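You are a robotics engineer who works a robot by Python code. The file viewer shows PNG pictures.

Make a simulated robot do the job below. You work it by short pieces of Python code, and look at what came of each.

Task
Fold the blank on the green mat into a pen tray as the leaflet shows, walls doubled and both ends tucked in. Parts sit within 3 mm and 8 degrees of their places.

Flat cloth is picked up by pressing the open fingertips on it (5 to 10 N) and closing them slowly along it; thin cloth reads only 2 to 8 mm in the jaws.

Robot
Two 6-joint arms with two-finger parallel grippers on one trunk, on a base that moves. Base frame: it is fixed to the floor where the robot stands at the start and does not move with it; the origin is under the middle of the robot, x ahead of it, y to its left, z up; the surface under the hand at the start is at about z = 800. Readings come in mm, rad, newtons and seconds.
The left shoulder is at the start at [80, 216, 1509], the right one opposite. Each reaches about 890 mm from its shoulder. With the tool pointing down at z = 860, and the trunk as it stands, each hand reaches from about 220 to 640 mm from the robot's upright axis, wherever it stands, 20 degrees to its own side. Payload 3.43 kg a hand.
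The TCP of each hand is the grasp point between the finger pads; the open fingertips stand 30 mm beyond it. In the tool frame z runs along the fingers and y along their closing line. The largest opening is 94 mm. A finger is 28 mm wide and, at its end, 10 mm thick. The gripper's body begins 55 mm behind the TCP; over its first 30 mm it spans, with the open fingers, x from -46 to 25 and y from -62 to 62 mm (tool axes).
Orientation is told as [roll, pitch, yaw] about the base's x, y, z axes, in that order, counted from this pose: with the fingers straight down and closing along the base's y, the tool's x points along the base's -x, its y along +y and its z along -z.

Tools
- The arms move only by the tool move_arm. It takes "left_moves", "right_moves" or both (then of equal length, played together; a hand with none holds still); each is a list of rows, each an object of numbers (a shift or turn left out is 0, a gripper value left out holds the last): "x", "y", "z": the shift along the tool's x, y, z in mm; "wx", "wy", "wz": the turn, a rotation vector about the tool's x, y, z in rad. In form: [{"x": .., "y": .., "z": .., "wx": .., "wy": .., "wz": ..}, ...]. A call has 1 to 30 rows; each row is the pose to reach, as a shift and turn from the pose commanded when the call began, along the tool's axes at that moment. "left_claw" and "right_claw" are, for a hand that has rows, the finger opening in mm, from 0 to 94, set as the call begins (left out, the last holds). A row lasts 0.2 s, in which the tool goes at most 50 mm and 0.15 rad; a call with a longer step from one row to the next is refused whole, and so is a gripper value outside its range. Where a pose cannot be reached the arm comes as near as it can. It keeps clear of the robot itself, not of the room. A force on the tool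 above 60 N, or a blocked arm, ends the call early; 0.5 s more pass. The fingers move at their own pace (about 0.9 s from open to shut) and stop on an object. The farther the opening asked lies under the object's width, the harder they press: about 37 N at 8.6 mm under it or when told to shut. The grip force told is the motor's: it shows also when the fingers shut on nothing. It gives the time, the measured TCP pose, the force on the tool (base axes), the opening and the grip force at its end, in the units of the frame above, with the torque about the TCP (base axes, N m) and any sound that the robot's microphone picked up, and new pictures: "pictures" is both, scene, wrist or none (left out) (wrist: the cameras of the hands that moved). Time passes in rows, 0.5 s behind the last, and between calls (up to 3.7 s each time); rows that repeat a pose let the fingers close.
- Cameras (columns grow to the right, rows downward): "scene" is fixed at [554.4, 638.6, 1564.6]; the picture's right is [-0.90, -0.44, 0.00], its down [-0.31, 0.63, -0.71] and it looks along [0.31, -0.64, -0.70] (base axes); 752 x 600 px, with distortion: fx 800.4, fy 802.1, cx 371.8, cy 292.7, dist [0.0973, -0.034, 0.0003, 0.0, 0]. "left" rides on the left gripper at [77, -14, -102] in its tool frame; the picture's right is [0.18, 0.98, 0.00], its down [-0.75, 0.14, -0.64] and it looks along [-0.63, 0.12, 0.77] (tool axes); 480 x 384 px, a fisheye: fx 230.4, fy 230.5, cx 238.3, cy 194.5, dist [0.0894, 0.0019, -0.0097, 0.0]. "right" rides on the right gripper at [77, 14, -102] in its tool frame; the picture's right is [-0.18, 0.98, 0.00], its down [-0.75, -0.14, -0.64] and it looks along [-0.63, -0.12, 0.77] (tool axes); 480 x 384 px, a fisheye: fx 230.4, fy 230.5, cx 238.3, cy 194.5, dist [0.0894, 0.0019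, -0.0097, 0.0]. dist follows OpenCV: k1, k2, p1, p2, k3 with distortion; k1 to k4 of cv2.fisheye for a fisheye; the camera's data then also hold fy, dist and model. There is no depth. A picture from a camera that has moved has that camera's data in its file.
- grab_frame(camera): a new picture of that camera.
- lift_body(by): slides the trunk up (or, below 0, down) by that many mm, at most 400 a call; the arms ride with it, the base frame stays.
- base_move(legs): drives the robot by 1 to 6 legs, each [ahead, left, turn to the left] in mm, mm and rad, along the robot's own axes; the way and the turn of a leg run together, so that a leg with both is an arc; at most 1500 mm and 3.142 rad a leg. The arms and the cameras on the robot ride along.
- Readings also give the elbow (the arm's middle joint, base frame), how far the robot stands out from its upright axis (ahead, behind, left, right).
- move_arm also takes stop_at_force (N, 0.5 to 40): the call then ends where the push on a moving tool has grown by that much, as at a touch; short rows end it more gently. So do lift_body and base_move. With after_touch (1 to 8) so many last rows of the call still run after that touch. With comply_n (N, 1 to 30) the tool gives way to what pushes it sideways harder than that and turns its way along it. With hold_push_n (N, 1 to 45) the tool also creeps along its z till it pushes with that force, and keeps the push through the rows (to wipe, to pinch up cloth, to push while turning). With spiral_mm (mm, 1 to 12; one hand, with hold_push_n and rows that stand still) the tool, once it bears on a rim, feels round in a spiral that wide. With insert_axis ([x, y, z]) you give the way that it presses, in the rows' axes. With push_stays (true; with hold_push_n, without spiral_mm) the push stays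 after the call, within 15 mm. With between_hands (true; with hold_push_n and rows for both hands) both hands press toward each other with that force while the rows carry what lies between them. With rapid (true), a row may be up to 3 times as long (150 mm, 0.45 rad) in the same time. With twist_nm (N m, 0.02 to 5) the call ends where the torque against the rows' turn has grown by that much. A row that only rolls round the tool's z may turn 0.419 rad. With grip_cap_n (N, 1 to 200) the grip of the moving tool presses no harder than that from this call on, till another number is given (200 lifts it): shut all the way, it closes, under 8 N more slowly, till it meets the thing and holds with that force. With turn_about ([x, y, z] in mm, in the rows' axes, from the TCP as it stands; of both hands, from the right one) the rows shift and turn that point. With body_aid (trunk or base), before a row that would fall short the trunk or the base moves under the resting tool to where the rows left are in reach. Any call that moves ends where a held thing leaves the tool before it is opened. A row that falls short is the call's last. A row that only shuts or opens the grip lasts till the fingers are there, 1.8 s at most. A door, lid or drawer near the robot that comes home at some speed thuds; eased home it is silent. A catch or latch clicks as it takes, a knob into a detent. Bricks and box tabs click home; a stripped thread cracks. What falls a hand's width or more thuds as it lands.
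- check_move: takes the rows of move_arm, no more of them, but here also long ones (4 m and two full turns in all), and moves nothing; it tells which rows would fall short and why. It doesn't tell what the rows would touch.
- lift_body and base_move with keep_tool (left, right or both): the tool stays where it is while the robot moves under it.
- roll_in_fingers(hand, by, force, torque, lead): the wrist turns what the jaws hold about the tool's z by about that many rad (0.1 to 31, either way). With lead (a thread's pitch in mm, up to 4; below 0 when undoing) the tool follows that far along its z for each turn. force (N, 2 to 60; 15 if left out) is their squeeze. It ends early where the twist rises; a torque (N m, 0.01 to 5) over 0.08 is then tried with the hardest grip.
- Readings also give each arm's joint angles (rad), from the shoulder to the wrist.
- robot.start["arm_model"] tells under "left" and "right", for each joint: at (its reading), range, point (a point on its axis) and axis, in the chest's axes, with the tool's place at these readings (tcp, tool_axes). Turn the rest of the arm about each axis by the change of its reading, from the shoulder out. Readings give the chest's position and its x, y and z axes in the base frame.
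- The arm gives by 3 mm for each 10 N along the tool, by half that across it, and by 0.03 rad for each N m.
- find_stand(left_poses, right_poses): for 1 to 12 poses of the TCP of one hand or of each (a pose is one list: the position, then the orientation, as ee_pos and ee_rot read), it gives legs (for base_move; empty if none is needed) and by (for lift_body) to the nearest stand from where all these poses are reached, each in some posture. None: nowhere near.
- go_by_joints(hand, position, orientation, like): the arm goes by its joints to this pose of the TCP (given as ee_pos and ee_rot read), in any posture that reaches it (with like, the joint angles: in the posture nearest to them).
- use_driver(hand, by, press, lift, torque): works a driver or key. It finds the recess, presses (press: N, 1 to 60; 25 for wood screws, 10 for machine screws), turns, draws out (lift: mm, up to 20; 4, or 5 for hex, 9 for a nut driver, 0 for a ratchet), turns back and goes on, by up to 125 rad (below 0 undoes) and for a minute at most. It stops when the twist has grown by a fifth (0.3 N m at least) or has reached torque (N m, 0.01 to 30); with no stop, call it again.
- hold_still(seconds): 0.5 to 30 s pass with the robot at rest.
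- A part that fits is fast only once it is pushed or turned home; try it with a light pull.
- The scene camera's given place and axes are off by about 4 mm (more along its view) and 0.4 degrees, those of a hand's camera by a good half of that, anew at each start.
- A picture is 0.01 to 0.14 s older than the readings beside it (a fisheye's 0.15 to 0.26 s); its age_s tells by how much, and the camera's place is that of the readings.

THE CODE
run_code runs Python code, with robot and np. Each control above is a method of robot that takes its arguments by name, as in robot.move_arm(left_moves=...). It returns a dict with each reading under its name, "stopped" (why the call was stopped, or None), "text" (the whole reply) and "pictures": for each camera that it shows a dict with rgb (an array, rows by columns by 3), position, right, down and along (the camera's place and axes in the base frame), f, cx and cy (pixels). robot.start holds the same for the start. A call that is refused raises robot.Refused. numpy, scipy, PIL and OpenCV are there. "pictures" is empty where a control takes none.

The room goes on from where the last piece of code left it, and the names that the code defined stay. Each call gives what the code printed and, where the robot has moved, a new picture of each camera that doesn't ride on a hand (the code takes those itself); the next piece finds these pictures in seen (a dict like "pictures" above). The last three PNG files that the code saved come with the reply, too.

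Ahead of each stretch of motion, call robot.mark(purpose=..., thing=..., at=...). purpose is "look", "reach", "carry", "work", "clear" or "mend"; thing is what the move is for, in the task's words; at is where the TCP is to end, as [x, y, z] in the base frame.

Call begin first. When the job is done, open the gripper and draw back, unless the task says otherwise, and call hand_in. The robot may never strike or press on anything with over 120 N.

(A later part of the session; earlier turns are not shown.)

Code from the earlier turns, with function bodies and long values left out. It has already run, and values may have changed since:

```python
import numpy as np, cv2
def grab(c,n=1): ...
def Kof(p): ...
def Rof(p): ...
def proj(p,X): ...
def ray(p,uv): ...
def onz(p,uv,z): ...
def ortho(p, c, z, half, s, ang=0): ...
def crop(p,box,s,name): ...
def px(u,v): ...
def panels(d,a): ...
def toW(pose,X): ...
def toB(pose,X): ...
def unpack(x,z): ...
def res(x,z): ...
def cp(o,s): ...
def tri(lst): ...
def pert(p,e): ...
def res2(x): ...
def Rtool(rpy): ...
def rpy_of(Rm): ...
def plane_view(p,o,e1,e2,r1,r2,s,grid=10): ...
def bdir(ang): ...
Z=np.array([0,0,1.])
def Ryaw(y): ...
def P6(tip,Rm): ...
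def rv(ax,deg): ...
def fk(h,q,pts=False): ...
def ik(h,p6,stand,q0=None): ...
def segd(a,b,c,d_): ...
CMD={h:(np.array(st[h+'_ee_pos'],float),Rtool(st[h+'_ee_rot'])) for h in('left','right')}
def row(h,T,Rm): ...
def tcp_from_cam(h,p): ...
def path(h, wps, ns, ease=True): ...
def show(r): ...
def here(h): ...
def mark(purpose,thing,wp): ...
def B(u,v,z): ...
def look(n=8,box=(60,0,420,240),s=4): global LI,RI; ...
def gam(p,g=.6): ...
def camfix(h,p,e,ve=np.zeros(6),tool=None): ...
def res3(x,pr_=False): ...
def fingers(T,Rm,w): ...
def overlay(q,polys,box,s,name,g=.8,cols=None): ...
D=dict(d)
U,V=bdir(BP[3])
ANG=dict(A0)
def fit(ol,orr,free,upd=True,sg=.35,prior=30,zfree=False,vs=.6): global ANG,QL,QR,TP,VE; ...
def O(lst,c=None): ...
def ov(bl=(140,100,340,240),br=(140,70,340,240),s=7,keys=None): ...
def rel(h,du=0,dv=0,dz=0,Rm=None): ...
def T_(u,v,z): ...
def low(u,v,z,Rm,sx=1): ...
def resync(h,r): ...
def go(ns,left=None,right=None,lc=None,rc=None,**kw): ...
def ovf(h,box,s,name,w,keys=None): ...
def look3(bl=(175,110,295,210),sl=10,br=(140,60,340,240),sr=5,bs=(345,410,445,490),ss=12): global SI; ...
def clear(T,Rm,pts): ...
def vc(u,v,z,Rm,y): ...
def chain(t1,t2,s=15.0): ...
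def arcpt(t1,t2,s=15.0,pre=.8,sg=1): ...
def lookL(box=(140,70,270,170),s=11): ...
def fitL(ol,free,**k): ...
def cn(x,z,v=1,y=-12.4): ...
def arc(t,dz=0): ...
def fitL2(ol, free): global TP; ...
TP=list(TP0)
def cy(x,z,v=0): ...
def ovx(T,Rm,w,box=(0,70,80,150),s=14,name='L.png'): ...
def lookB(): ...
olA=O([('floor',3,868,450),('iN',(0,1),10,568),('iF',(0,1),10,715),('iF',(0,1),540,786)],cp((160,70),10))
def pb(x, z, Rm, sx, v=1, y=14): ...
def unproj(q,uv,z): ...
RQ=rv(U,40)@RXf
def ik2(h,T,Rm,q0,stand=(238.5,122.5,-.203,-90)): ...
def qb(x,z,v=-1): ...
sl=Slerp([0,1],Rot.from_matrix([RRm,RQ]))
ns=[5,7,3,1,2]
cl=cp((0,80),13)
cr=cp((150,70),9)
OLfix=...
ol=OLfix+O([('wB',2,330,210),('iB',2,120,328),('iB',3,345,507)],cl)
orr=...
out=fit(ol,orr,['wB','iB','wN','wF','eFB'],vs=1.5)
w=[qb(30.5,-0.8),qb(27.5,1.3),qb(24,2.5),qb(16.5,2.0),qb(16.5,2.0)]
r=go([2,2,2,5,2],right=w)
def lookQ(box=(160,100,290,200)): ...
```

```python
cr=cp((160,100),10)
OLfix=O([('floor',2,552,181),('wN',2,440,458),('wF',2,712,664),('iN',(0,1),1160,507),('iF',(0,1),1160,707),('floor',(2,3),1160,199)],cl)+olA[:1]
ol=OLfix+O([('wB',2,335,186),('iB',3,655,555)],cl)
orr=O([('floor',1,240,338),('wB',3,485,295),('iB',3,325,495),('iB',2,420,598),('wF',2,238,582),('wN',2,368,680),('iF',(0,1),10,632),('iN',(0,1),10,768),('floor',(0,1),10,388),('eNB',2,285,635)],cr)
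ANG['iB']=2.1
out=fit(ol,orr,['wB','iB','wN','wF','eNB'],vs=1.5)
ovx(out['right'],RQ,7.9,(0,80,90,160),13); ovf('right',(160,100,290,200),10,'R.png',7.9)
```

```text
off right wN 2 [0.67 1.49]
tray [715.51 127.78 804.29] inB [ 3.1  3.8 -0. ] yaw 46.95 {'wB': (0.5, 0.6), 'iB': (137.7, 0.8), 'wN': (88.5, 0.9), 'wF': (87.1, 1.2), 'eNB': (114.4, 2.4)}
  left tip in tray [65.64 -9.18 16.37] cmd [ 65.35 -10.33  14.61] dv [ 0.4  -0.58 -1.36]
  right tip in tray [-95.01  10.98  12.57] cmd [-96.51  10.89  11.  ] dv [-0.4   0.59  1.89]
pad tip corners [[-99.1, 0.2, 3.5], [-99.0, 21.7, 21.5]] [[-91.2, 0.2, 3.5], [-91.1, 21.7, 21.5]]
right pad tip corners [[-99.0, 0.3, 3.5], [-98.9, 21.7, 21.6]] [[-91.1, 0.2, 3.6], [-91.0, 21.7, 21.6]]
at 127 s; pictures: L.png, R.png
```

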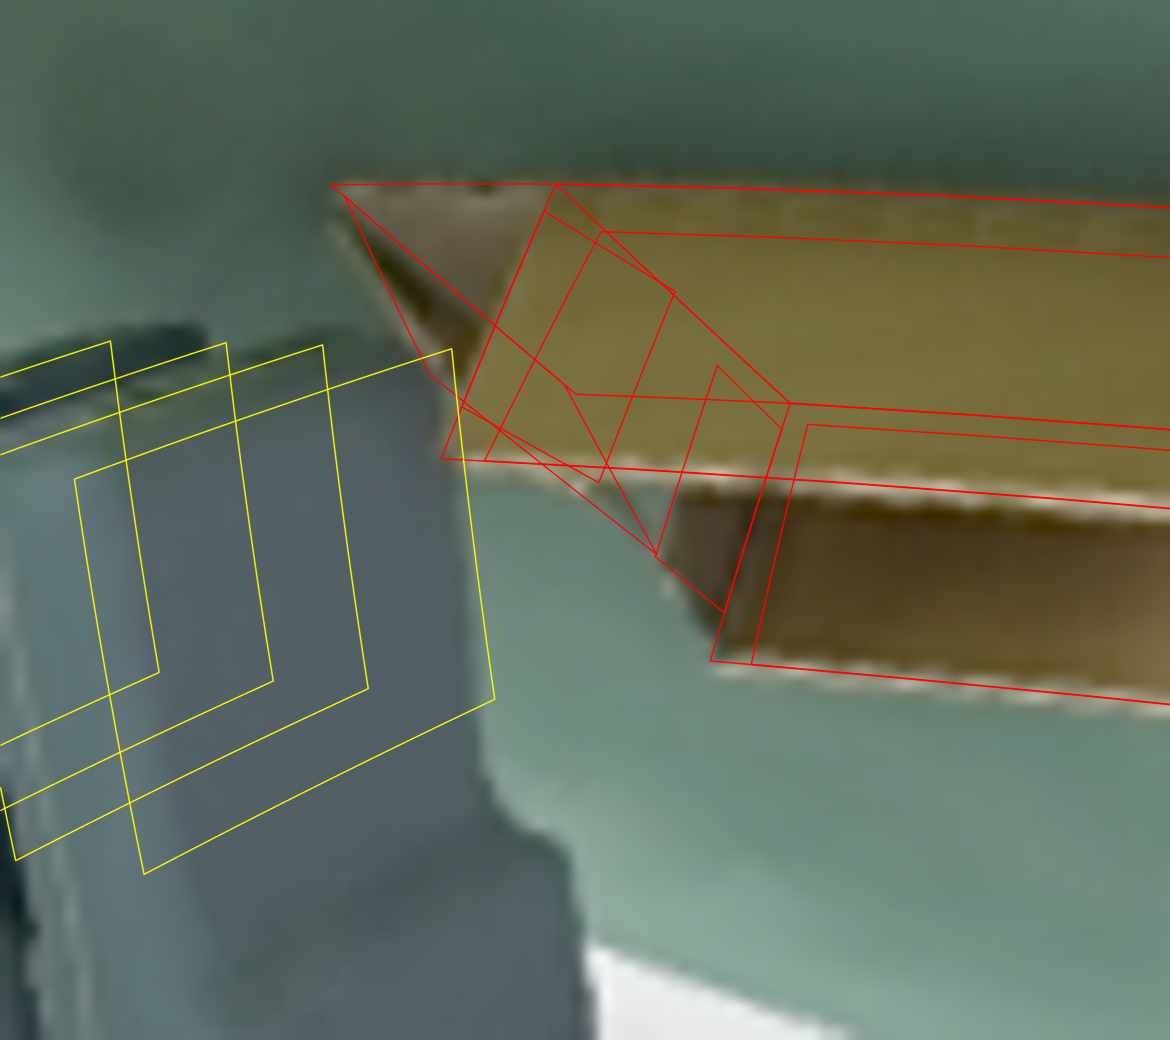

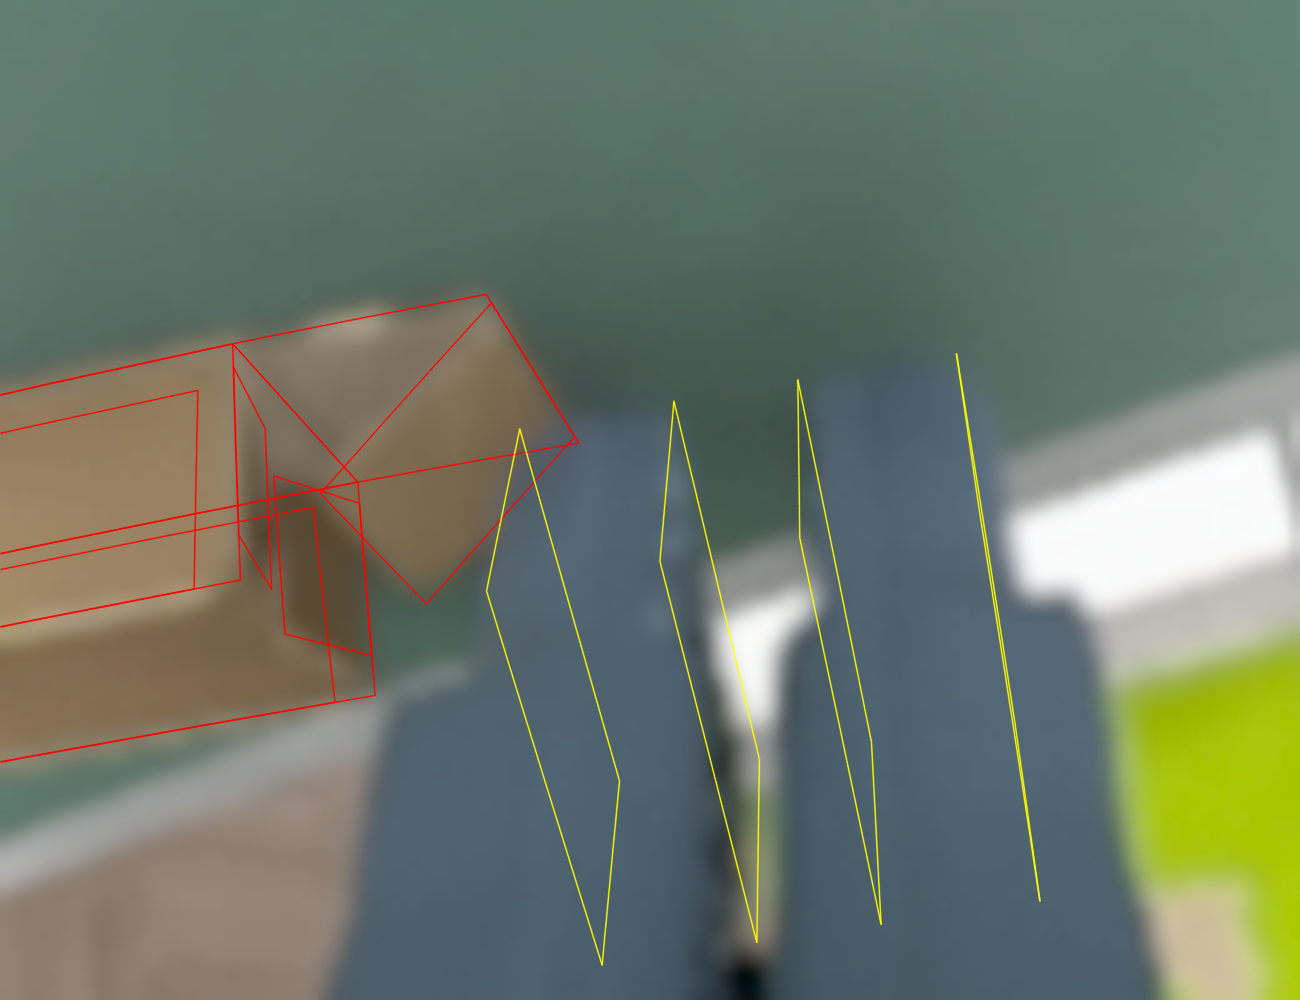

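```python
TP4=list(TP)
w=[rel('right',-3.2,-0.5,-0.5),rel('right',-3.2,-0.5,-3.0),rel('right',-3.2,-0.5,-3.0)]
mark('mend','right end wall',w[-1])
r=go([2,2,6],right=w)
print(r['left_mean force'],r['right_mean force'])
lookQ()
```

```text
t 129.2 stopped None []
  left tipB [69.73 -6.47 16.36] cmd [68.48 -6.33 14.61] F [-0.3, 0.1, 3.8] w 0.7 g 36.6
  right tipB [-97.11  14.38   8.46] cmd [-96.63  13.9    8.  ] F [0.7, -0.7, -0.2] w 7.9 g 0.1
[-0.11, 0.07, 3.46] [-0.04, -0.14, 0.08]
 cam-tip left [68.84 -4.5  17.71] rot err [-0.03 -0.19 -0.23]
 cam-tip right [-95.95  14.6    8.27] rot err [ 0.12 -0.13 -0.11]
at 129 s; pictures: scene, L.png, R.png
```

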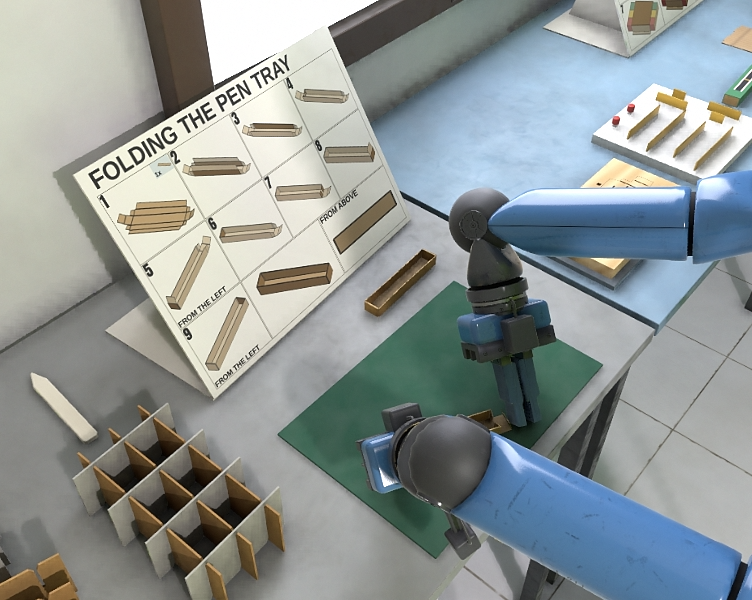

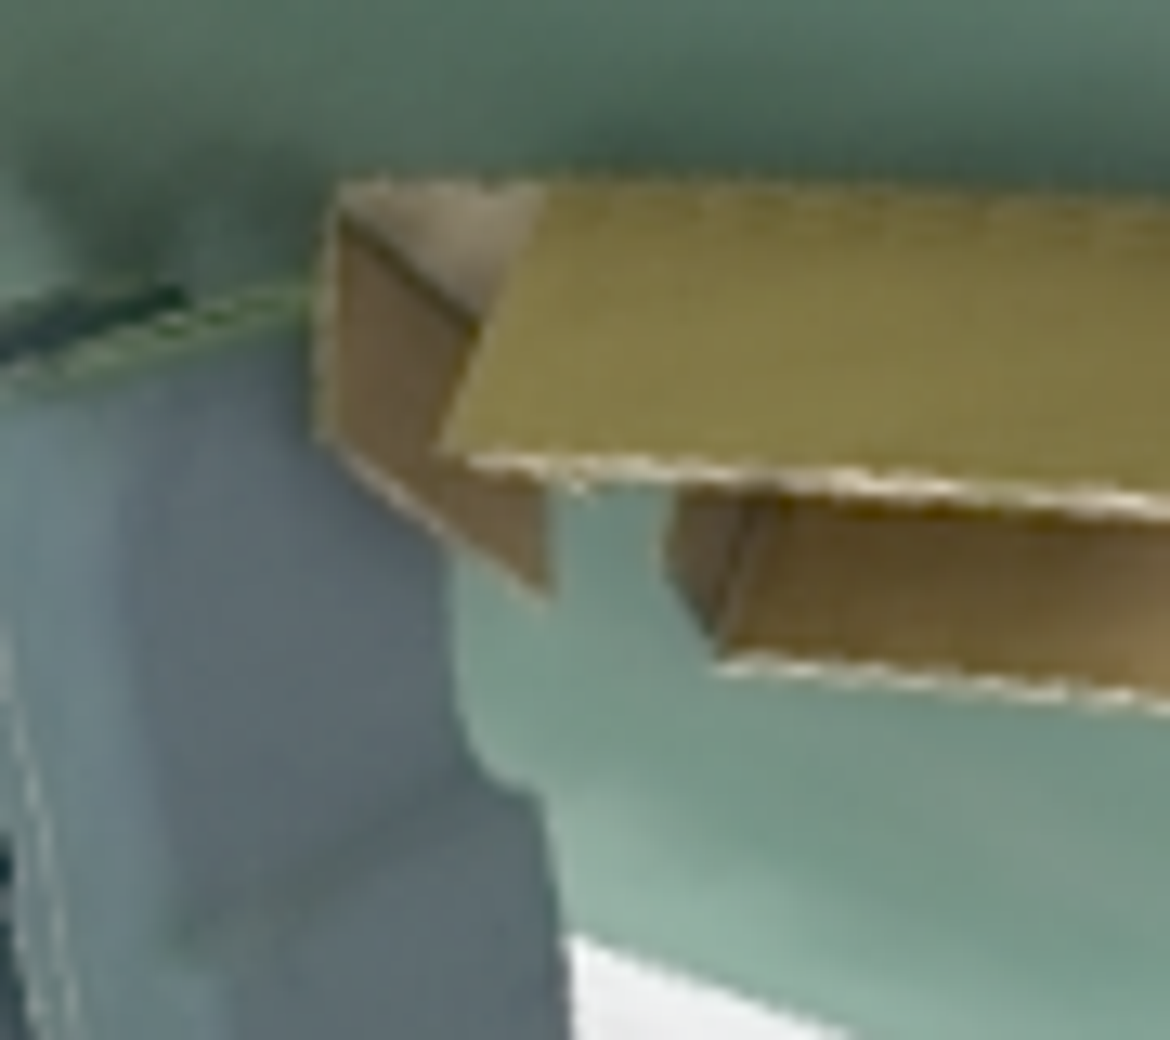

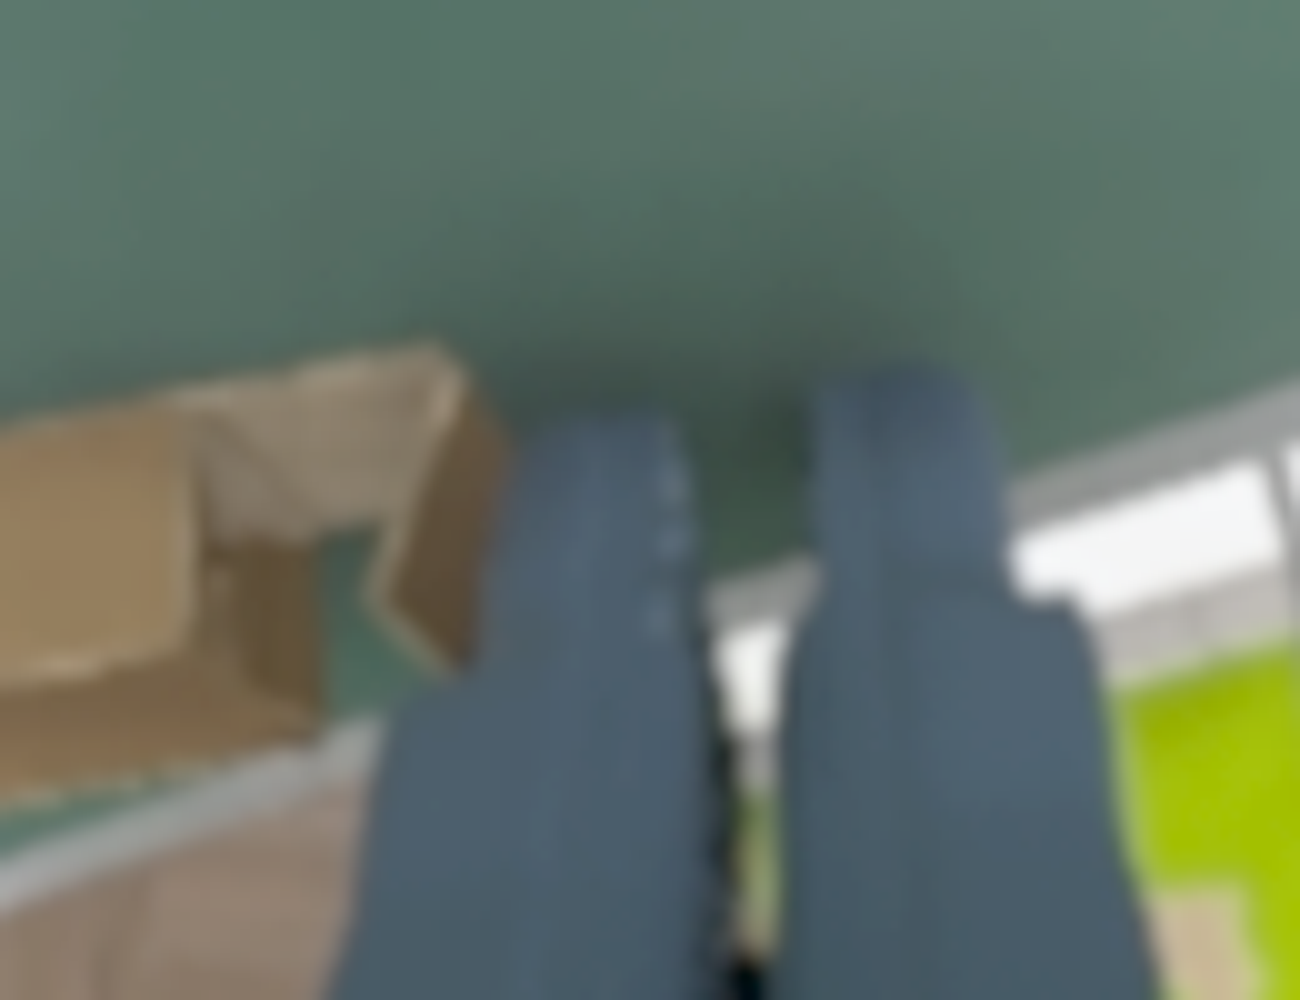

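```python
lookQ()
ol=OLfix+O([('wB',2,335,186),('iB',3,548,602),('iB',2,322,440)],cl)
orr=O([('floor',1,185,390),('wB',3,438,342),('iB',3,372,595),('iB',2,455,680),('wF',2,190,635),('wN',2,322,725),('iF',(0,1),10,675),('iN',(0,1),10,805),('floor',(0,1),10,430),('floor',2,315,535)],cr)
ANG['iB']=1.9
out=fit(ol,orr,['wB','iB','wN','wF'],vs=1.5)
ovx(out['right'],RQ,7.9,(0,80,90,160),13); ovf('right',(160,100,290,200),10,'R.png',7.9)
```

```text
cam-tip left [68.82 -4.5  17.71] rot err [-0.03 -0.19 -0.22]
 cam-tip right [-95.96  14.6    8.27] rot err [ 0.12 -0.13 -0.11]
   off right iB 2 [1.3  1.01]
   off right wN 2 [0.79 1.64]
tray [715.06 127.67 804.3 ] inB [ 2.72  4.06 -0.  ] yaw 46.81 {'wB': (-0.4, 0.6), 'iB': (112.0, 0.8), 'wN': (89.5, 1.1), 'wF': (86.6, 1.1)}
  left tip in tray [65.71 -9.09 16.37] cmd [ 65.76 -10.42  14.61] dv [ 0.1  -0.63 -1.34]
  right tip in tray [-98.28  11.1    9.72] cmd [-99.34   9.89   8.  ] dv [-0.09  0.63  1.45]
pad tip corners [[-102.3, 0.3, 0.7], [-102.3, 21.8, 18.7]] [[-94.4, 0.3, 0.7], [-94.4, 21.8, 18.7]]
right pad tip corners [[-102.2, 0.4, 0.7], [-102.2, 21.8, 18.7]] [[-94.3, 0.4, 0.7], [-94.3, 21.8, 18.8]]
at 132 s; pictures: L.png, R.png
```

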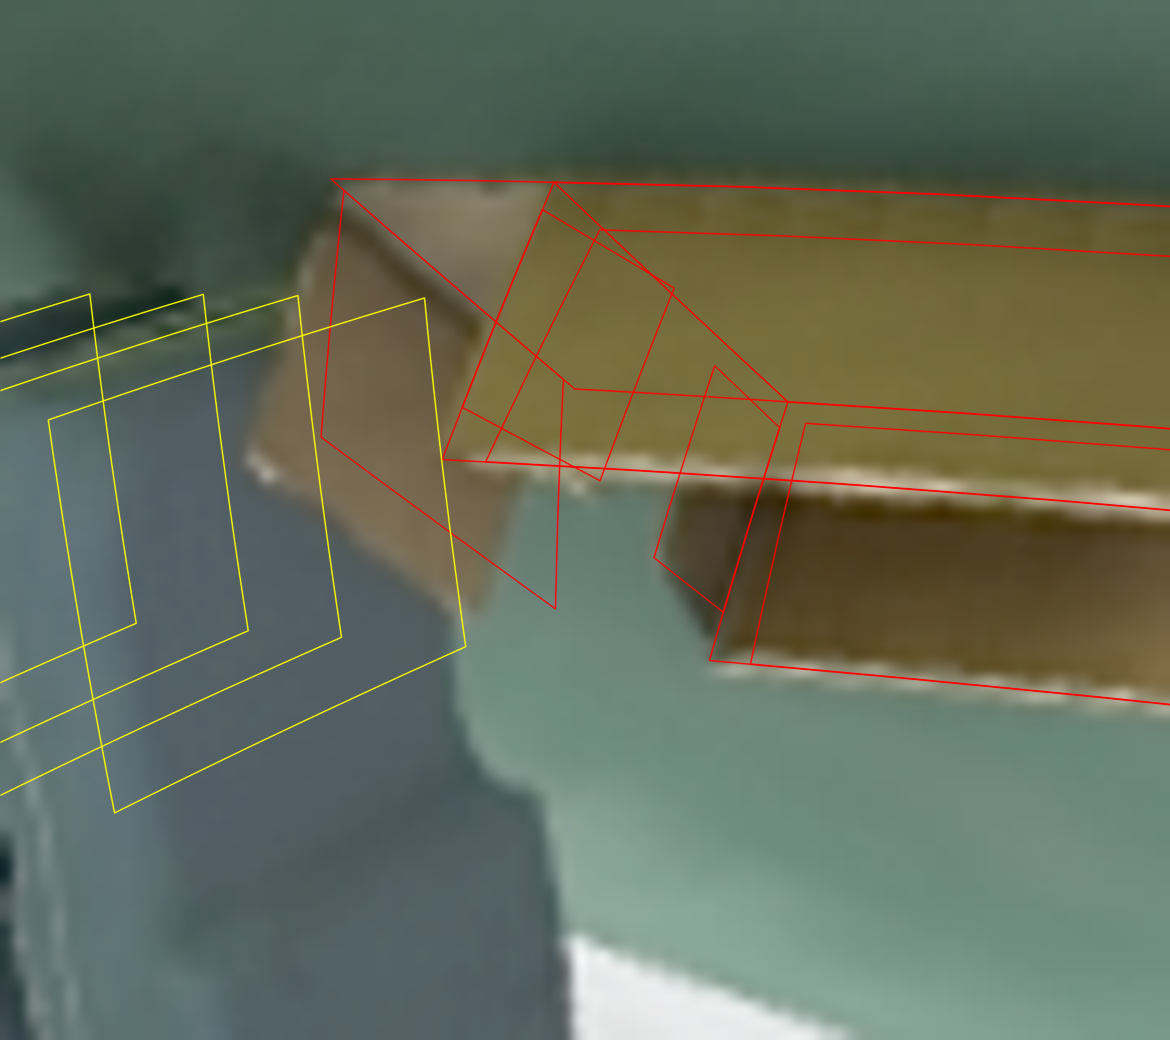

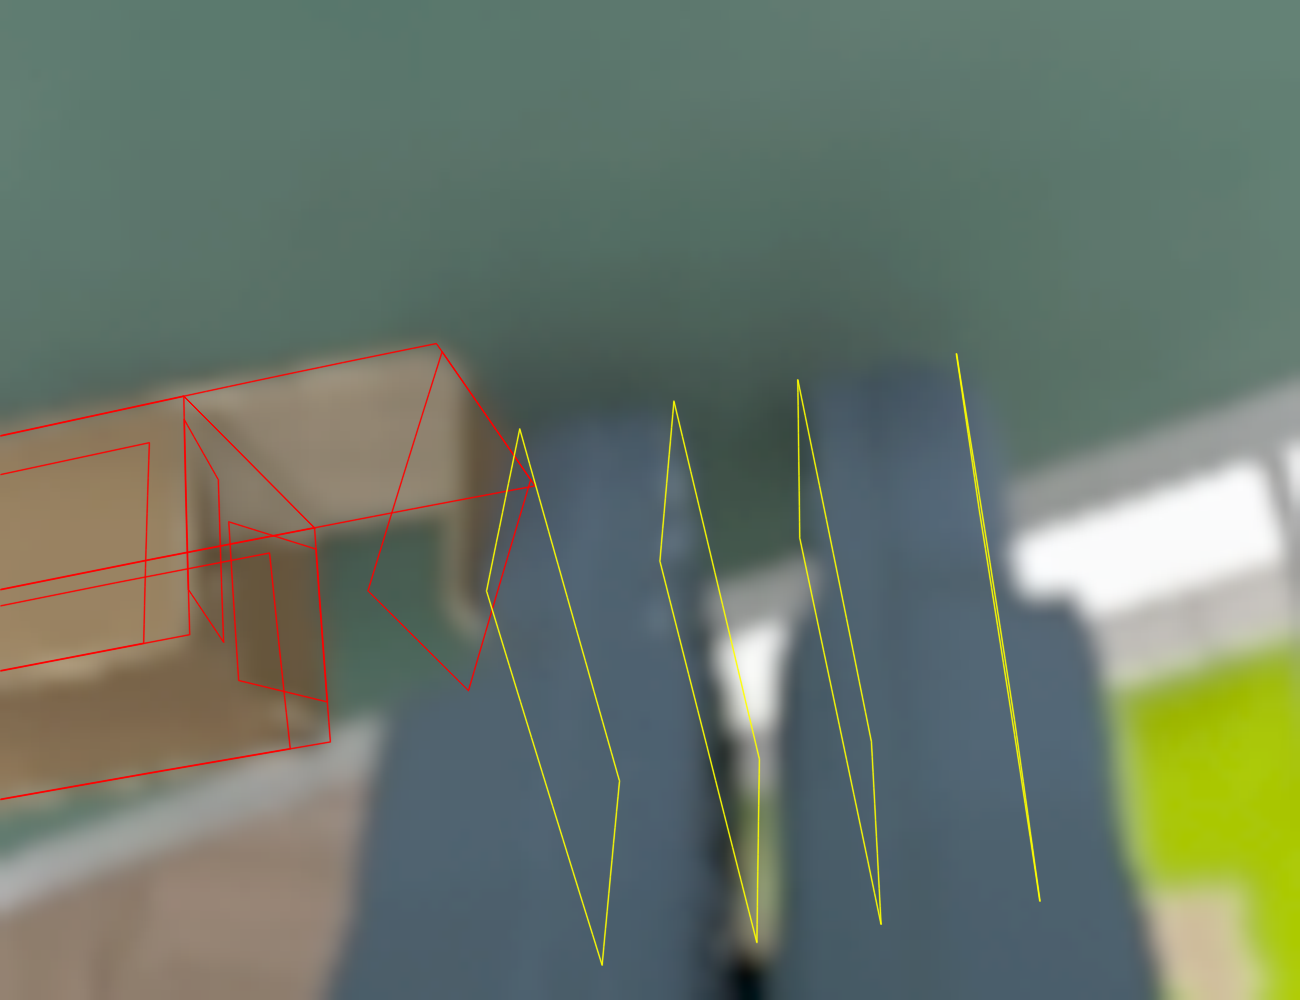

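```python
TP5=list(TP)
w=[rel('right',0.6,-0.3,-1.1),rel('right',1.7,-0.3,-1.1),rel('right',1.7,-0.3,-1.1)]
mark('reach','right end wall',w[-1])
r=go([1,2,2],right=w)
print(r['left_mean force'],r['right_mean force'])
lookQ()
```

```text
t 132.7 stopped None []
  left tipB [69.45 -6.18 16.36] cmd [68.48 -6.33 14.61] F [1.2, 0.2, 2.7] w 0.7 g 36.5
  right tipB [-96.7   14.27   8.16] cmd [-94.93  13.6    6.9 ] F [-4.2, -1.3, 3.9] w 7.5 g 0.1
[0.67, 0.5, 2.49] [-3.58, -1.5, 4.18]
 cam-tip left [68.65 -4.28 17.77] rot err [-0.12 -0.2  -0.2 ]
 cam-tip right [-95.26  14.66   6.78] rot err [ 0.07 -0.3  -0.08]
at 133 s; pictures: scene, L.png, R.png
```

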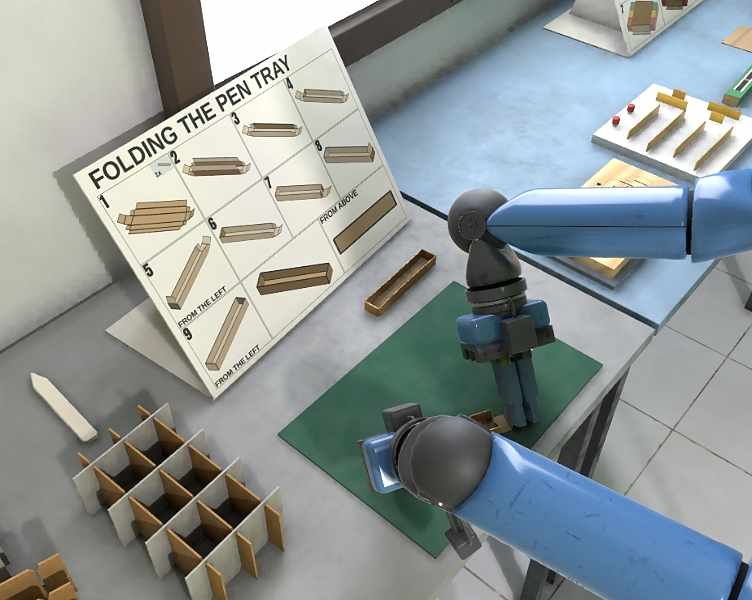

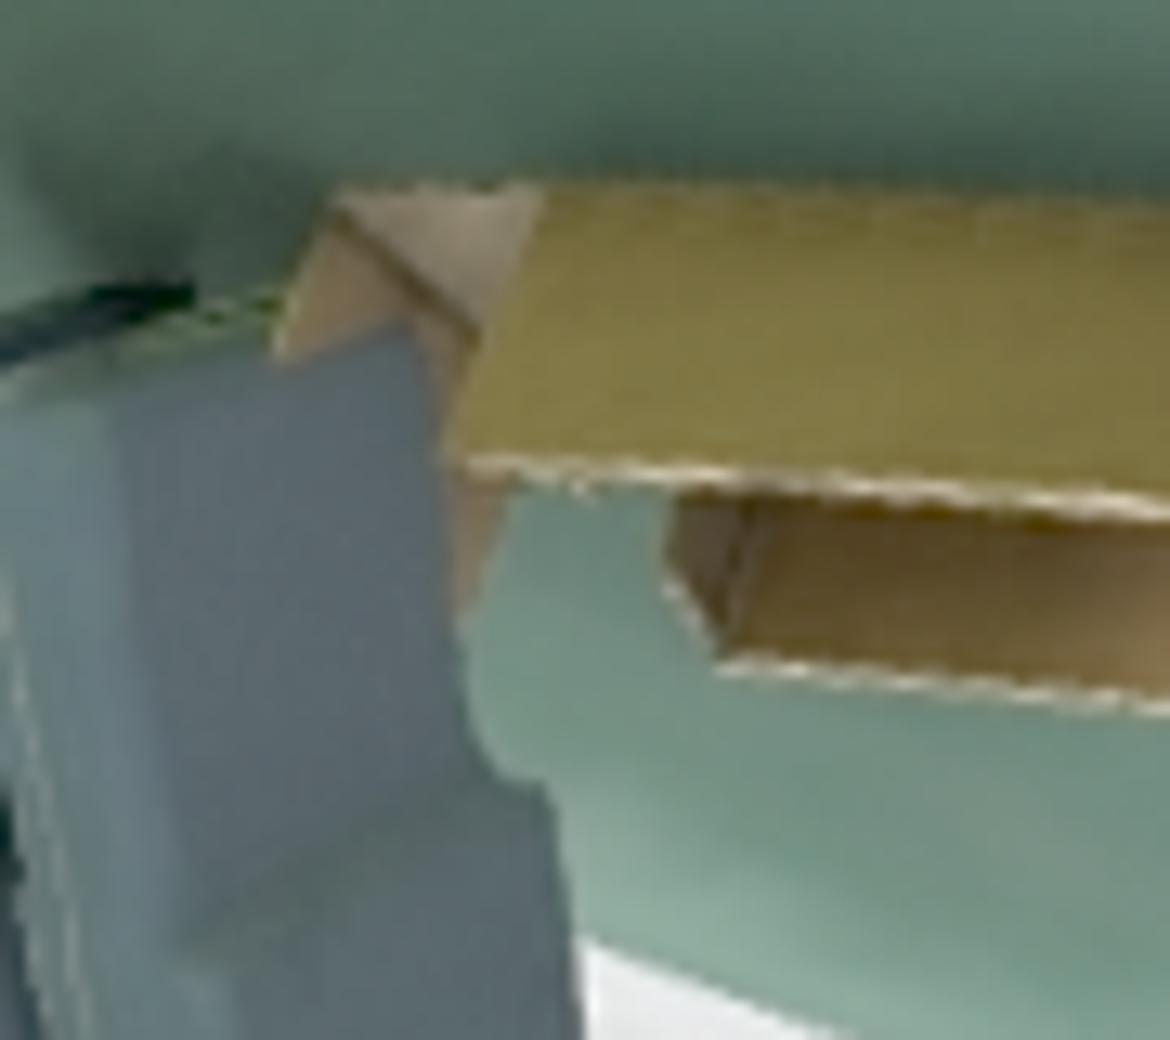

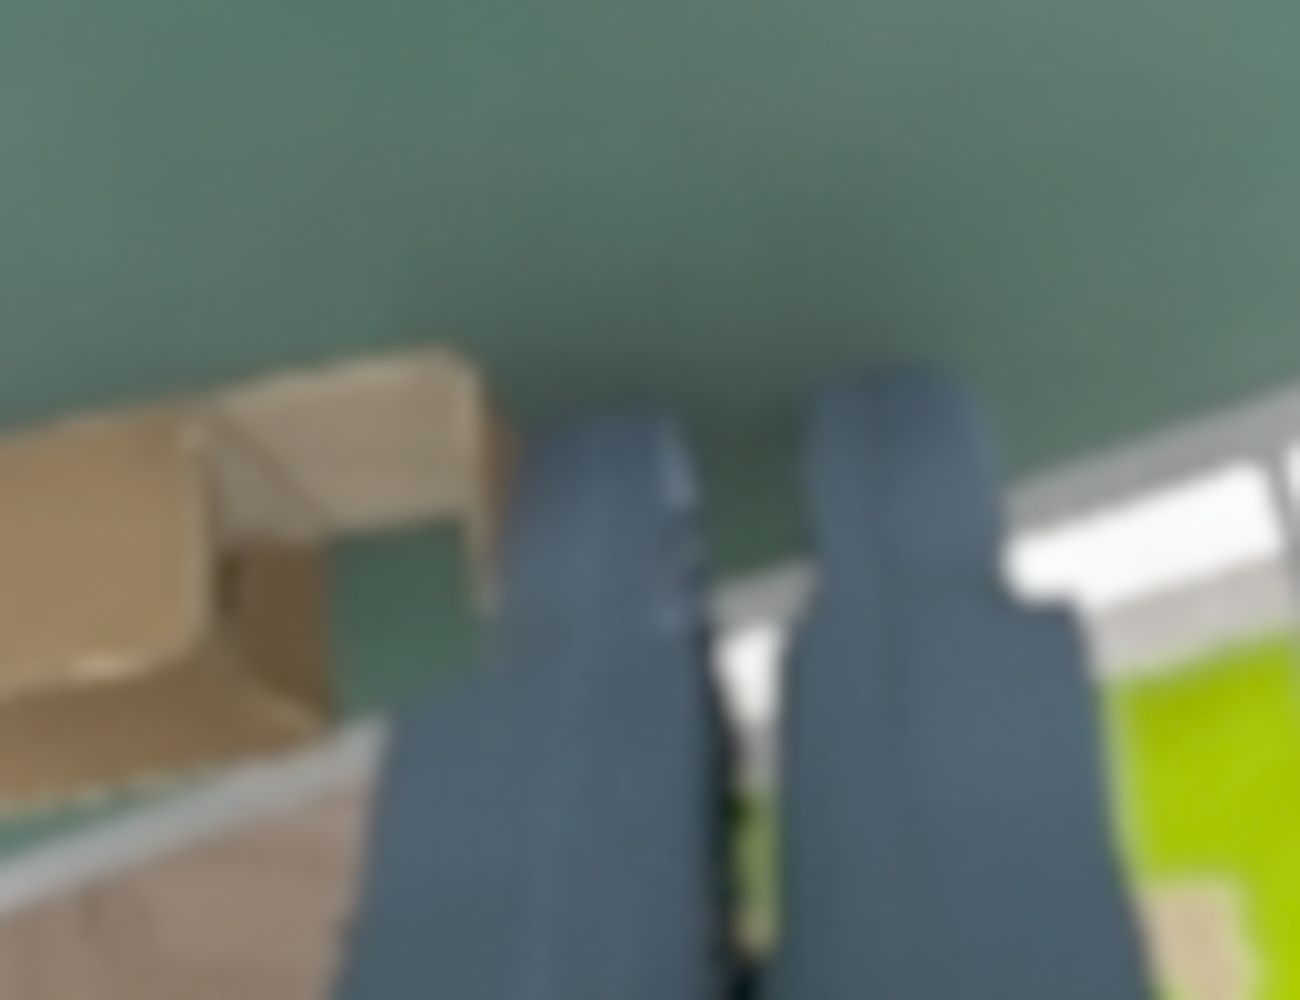

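```python
H0=here('right')
def ra(dx,dz,dv=0): return (H0[0]+dx*U+dz*Z+dv*V,RQ)
def arcB(t,dz=0): t=np.radians(t); return ra(15.9*(1-np.cos(t)),15.9*np.sin(t)+0.4+dz)
w=[arcB(t) for t in (10,18,26,34,42)]+[arcB(50,-.7),arcB(50,-.7)]
mark('work','right end wall',ra(15.6,12.5))
r=go([1,1,1,1,1,1,1],right=w)
lookQ((160,70,290,190))
```

```text
t 134.2 stopped None []
  left tipB [70.25 -6.55 16.36] cmd [68.48 -6.33 14.61] F [0.9, 0.8, 3.3] w 0.8 g 36.7
  right tipB [-89.29  14.59  18.38] cmd [-89.25  13.6   18.78] F [-1.1, -0.4, 0.5] w 7.8 g 0.1
 cam-tip left [71.26 -4.8  16.5 ] rot err [-0.03 -0.18 -0.09]
 cam-tip right [-88.54  13.16  17.48] rot err [ 0.16 -0.13 -0.05]
at 134 s; pictures: scene, L.png, R.png
```

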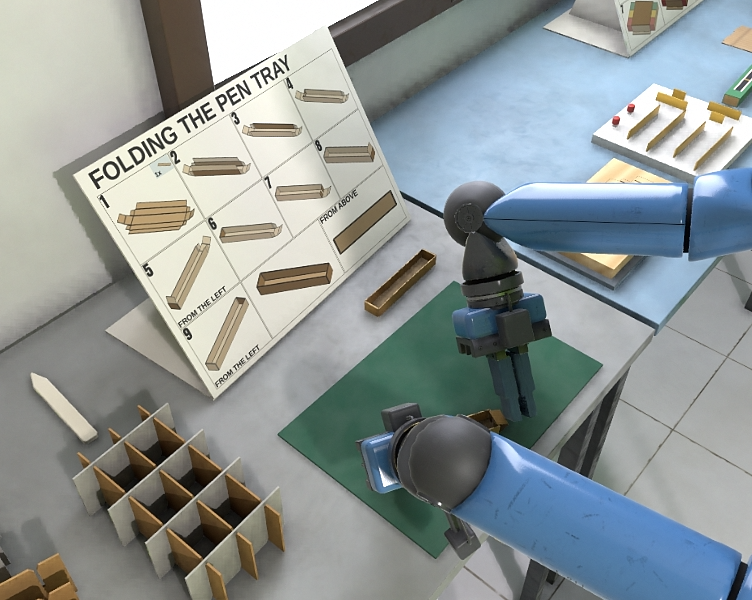

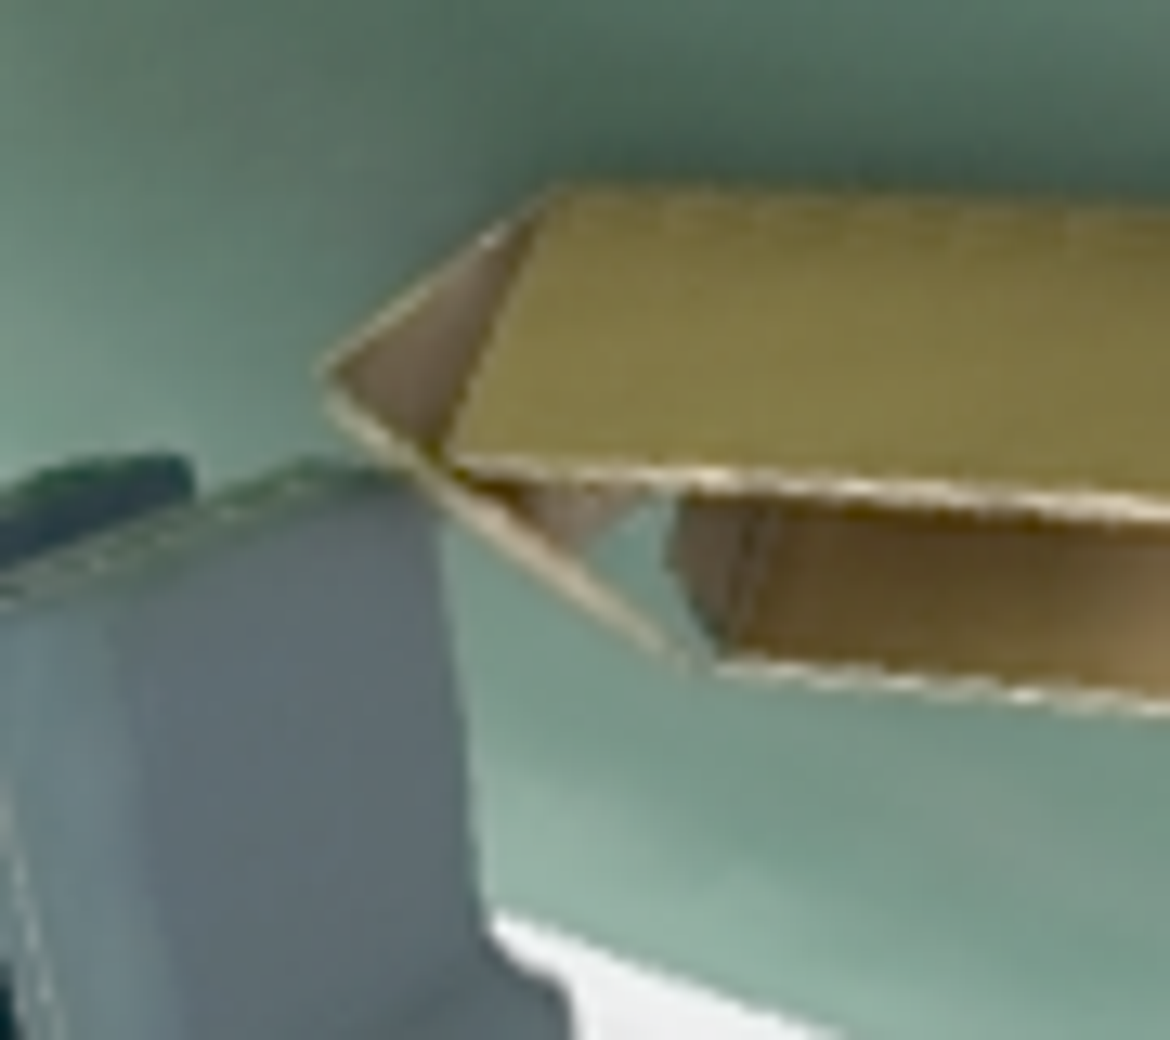

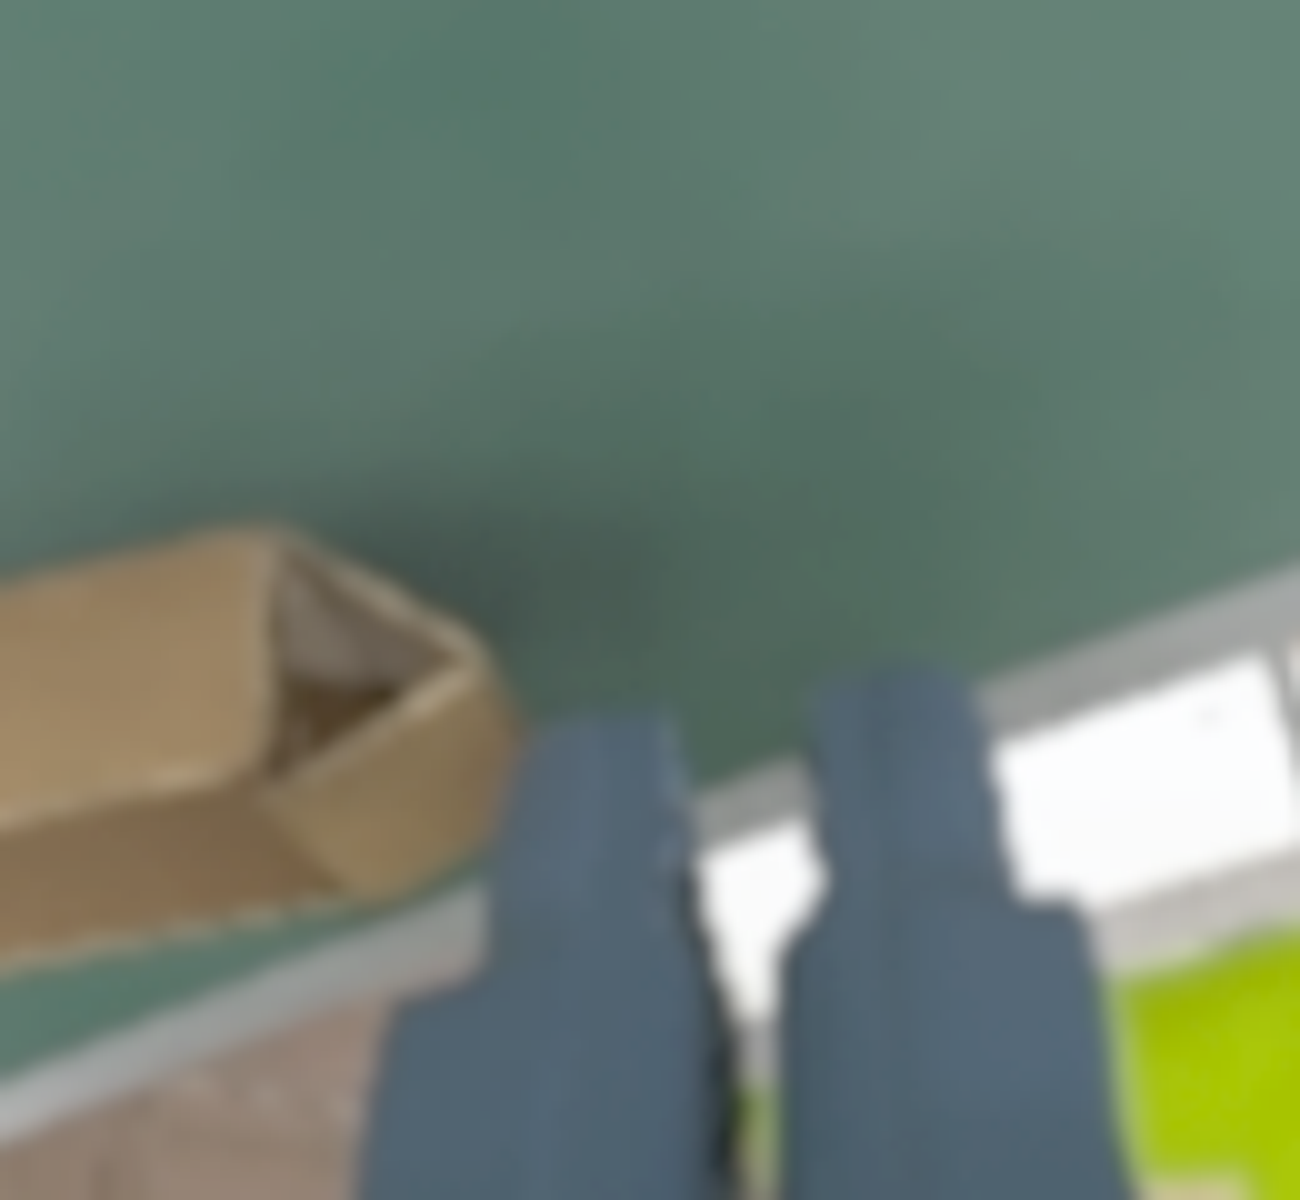

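```python
lookQ((160,70,290,190))
cr=cp((160,70),10)
OLfix=O([('floor',2,552,186),('wN',2,440,460),('wF',2,712,666),('iN',(0,1),1160,509),('iF',(0,1),1160,709),('floor',(2,3),1160,203)],cl)+olA[:1]
ol=OLfix+O([('wB',2,320,372),('iB',3,685,662)],cl)
orr=O([('floor',1,268,525),('wB',3,475,640),('iB',3,265,798),('iB',2,370,905),('wF',2,265,760),('iF',(0,1),10,818),('iN',(0,1),10,958),('floor',(0,1),10,582)],cr)
ANG['iB']=1.9;ANG['wB']=.7
out=fit(ol,orr,['wB','iB','wN','wF'],vs=1.5)
ovx(out['right'],RQ,7.9,(0,80,90,160),13); ovf('right',(160,70,290,190),10,'R.png',7.9)
print(panels(D,ANG)['iB'])
```

```text
cam-tip left [71.26 -4.8  16.5 ] rot err [-0.03 -0.18 -0.09]
 cam-tip right [-88.54  13.16  17.48] rot err [ 0.16 -0.13 -0.05]
   off left iB 3 [1.26 0.71]
tray [717.53 127.86 804.29] inB [ 4.55  2.39 -0.  ] yaw 46.73 {'wB': (39.6, 0.7), 'iB': (114.2, 0.9), 'wN': (89.1, 1.2), 'wF': (86.4, 1.2)}
  left tip in tray [65.73 -8.98 16.44] cmd [63.94 -8.67 14.61] dv [ 0.66 -1.99 -0.07]
  right tip in tray [-92.11  12.54  18.98] cmd [-93.81  11.13  18.78] dv [-0.67  1.98  1.5 ]
pad tip corners [[-96.2, 1.8, 9.9], [-96.1, 23.2, 27.9]] [[-88.3, 1.8, 9.9], [-88.2, 23.2, 27.9]]
right pad tip corners [[-96.1, 1.9, 10.0], [-96.1, 23.3, 28.0]] [[-88.2, 1.8, 10.0], [-88.2, 23.2, 28.0]]
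[[-78.84 -10.67  10.15]
 [-78.84  10.67  10.15]
 [-65.19  10.67  16.83]
 [-65.19 -10.67  16.83]]
at 134 s; pictures: L.png, R.png
```

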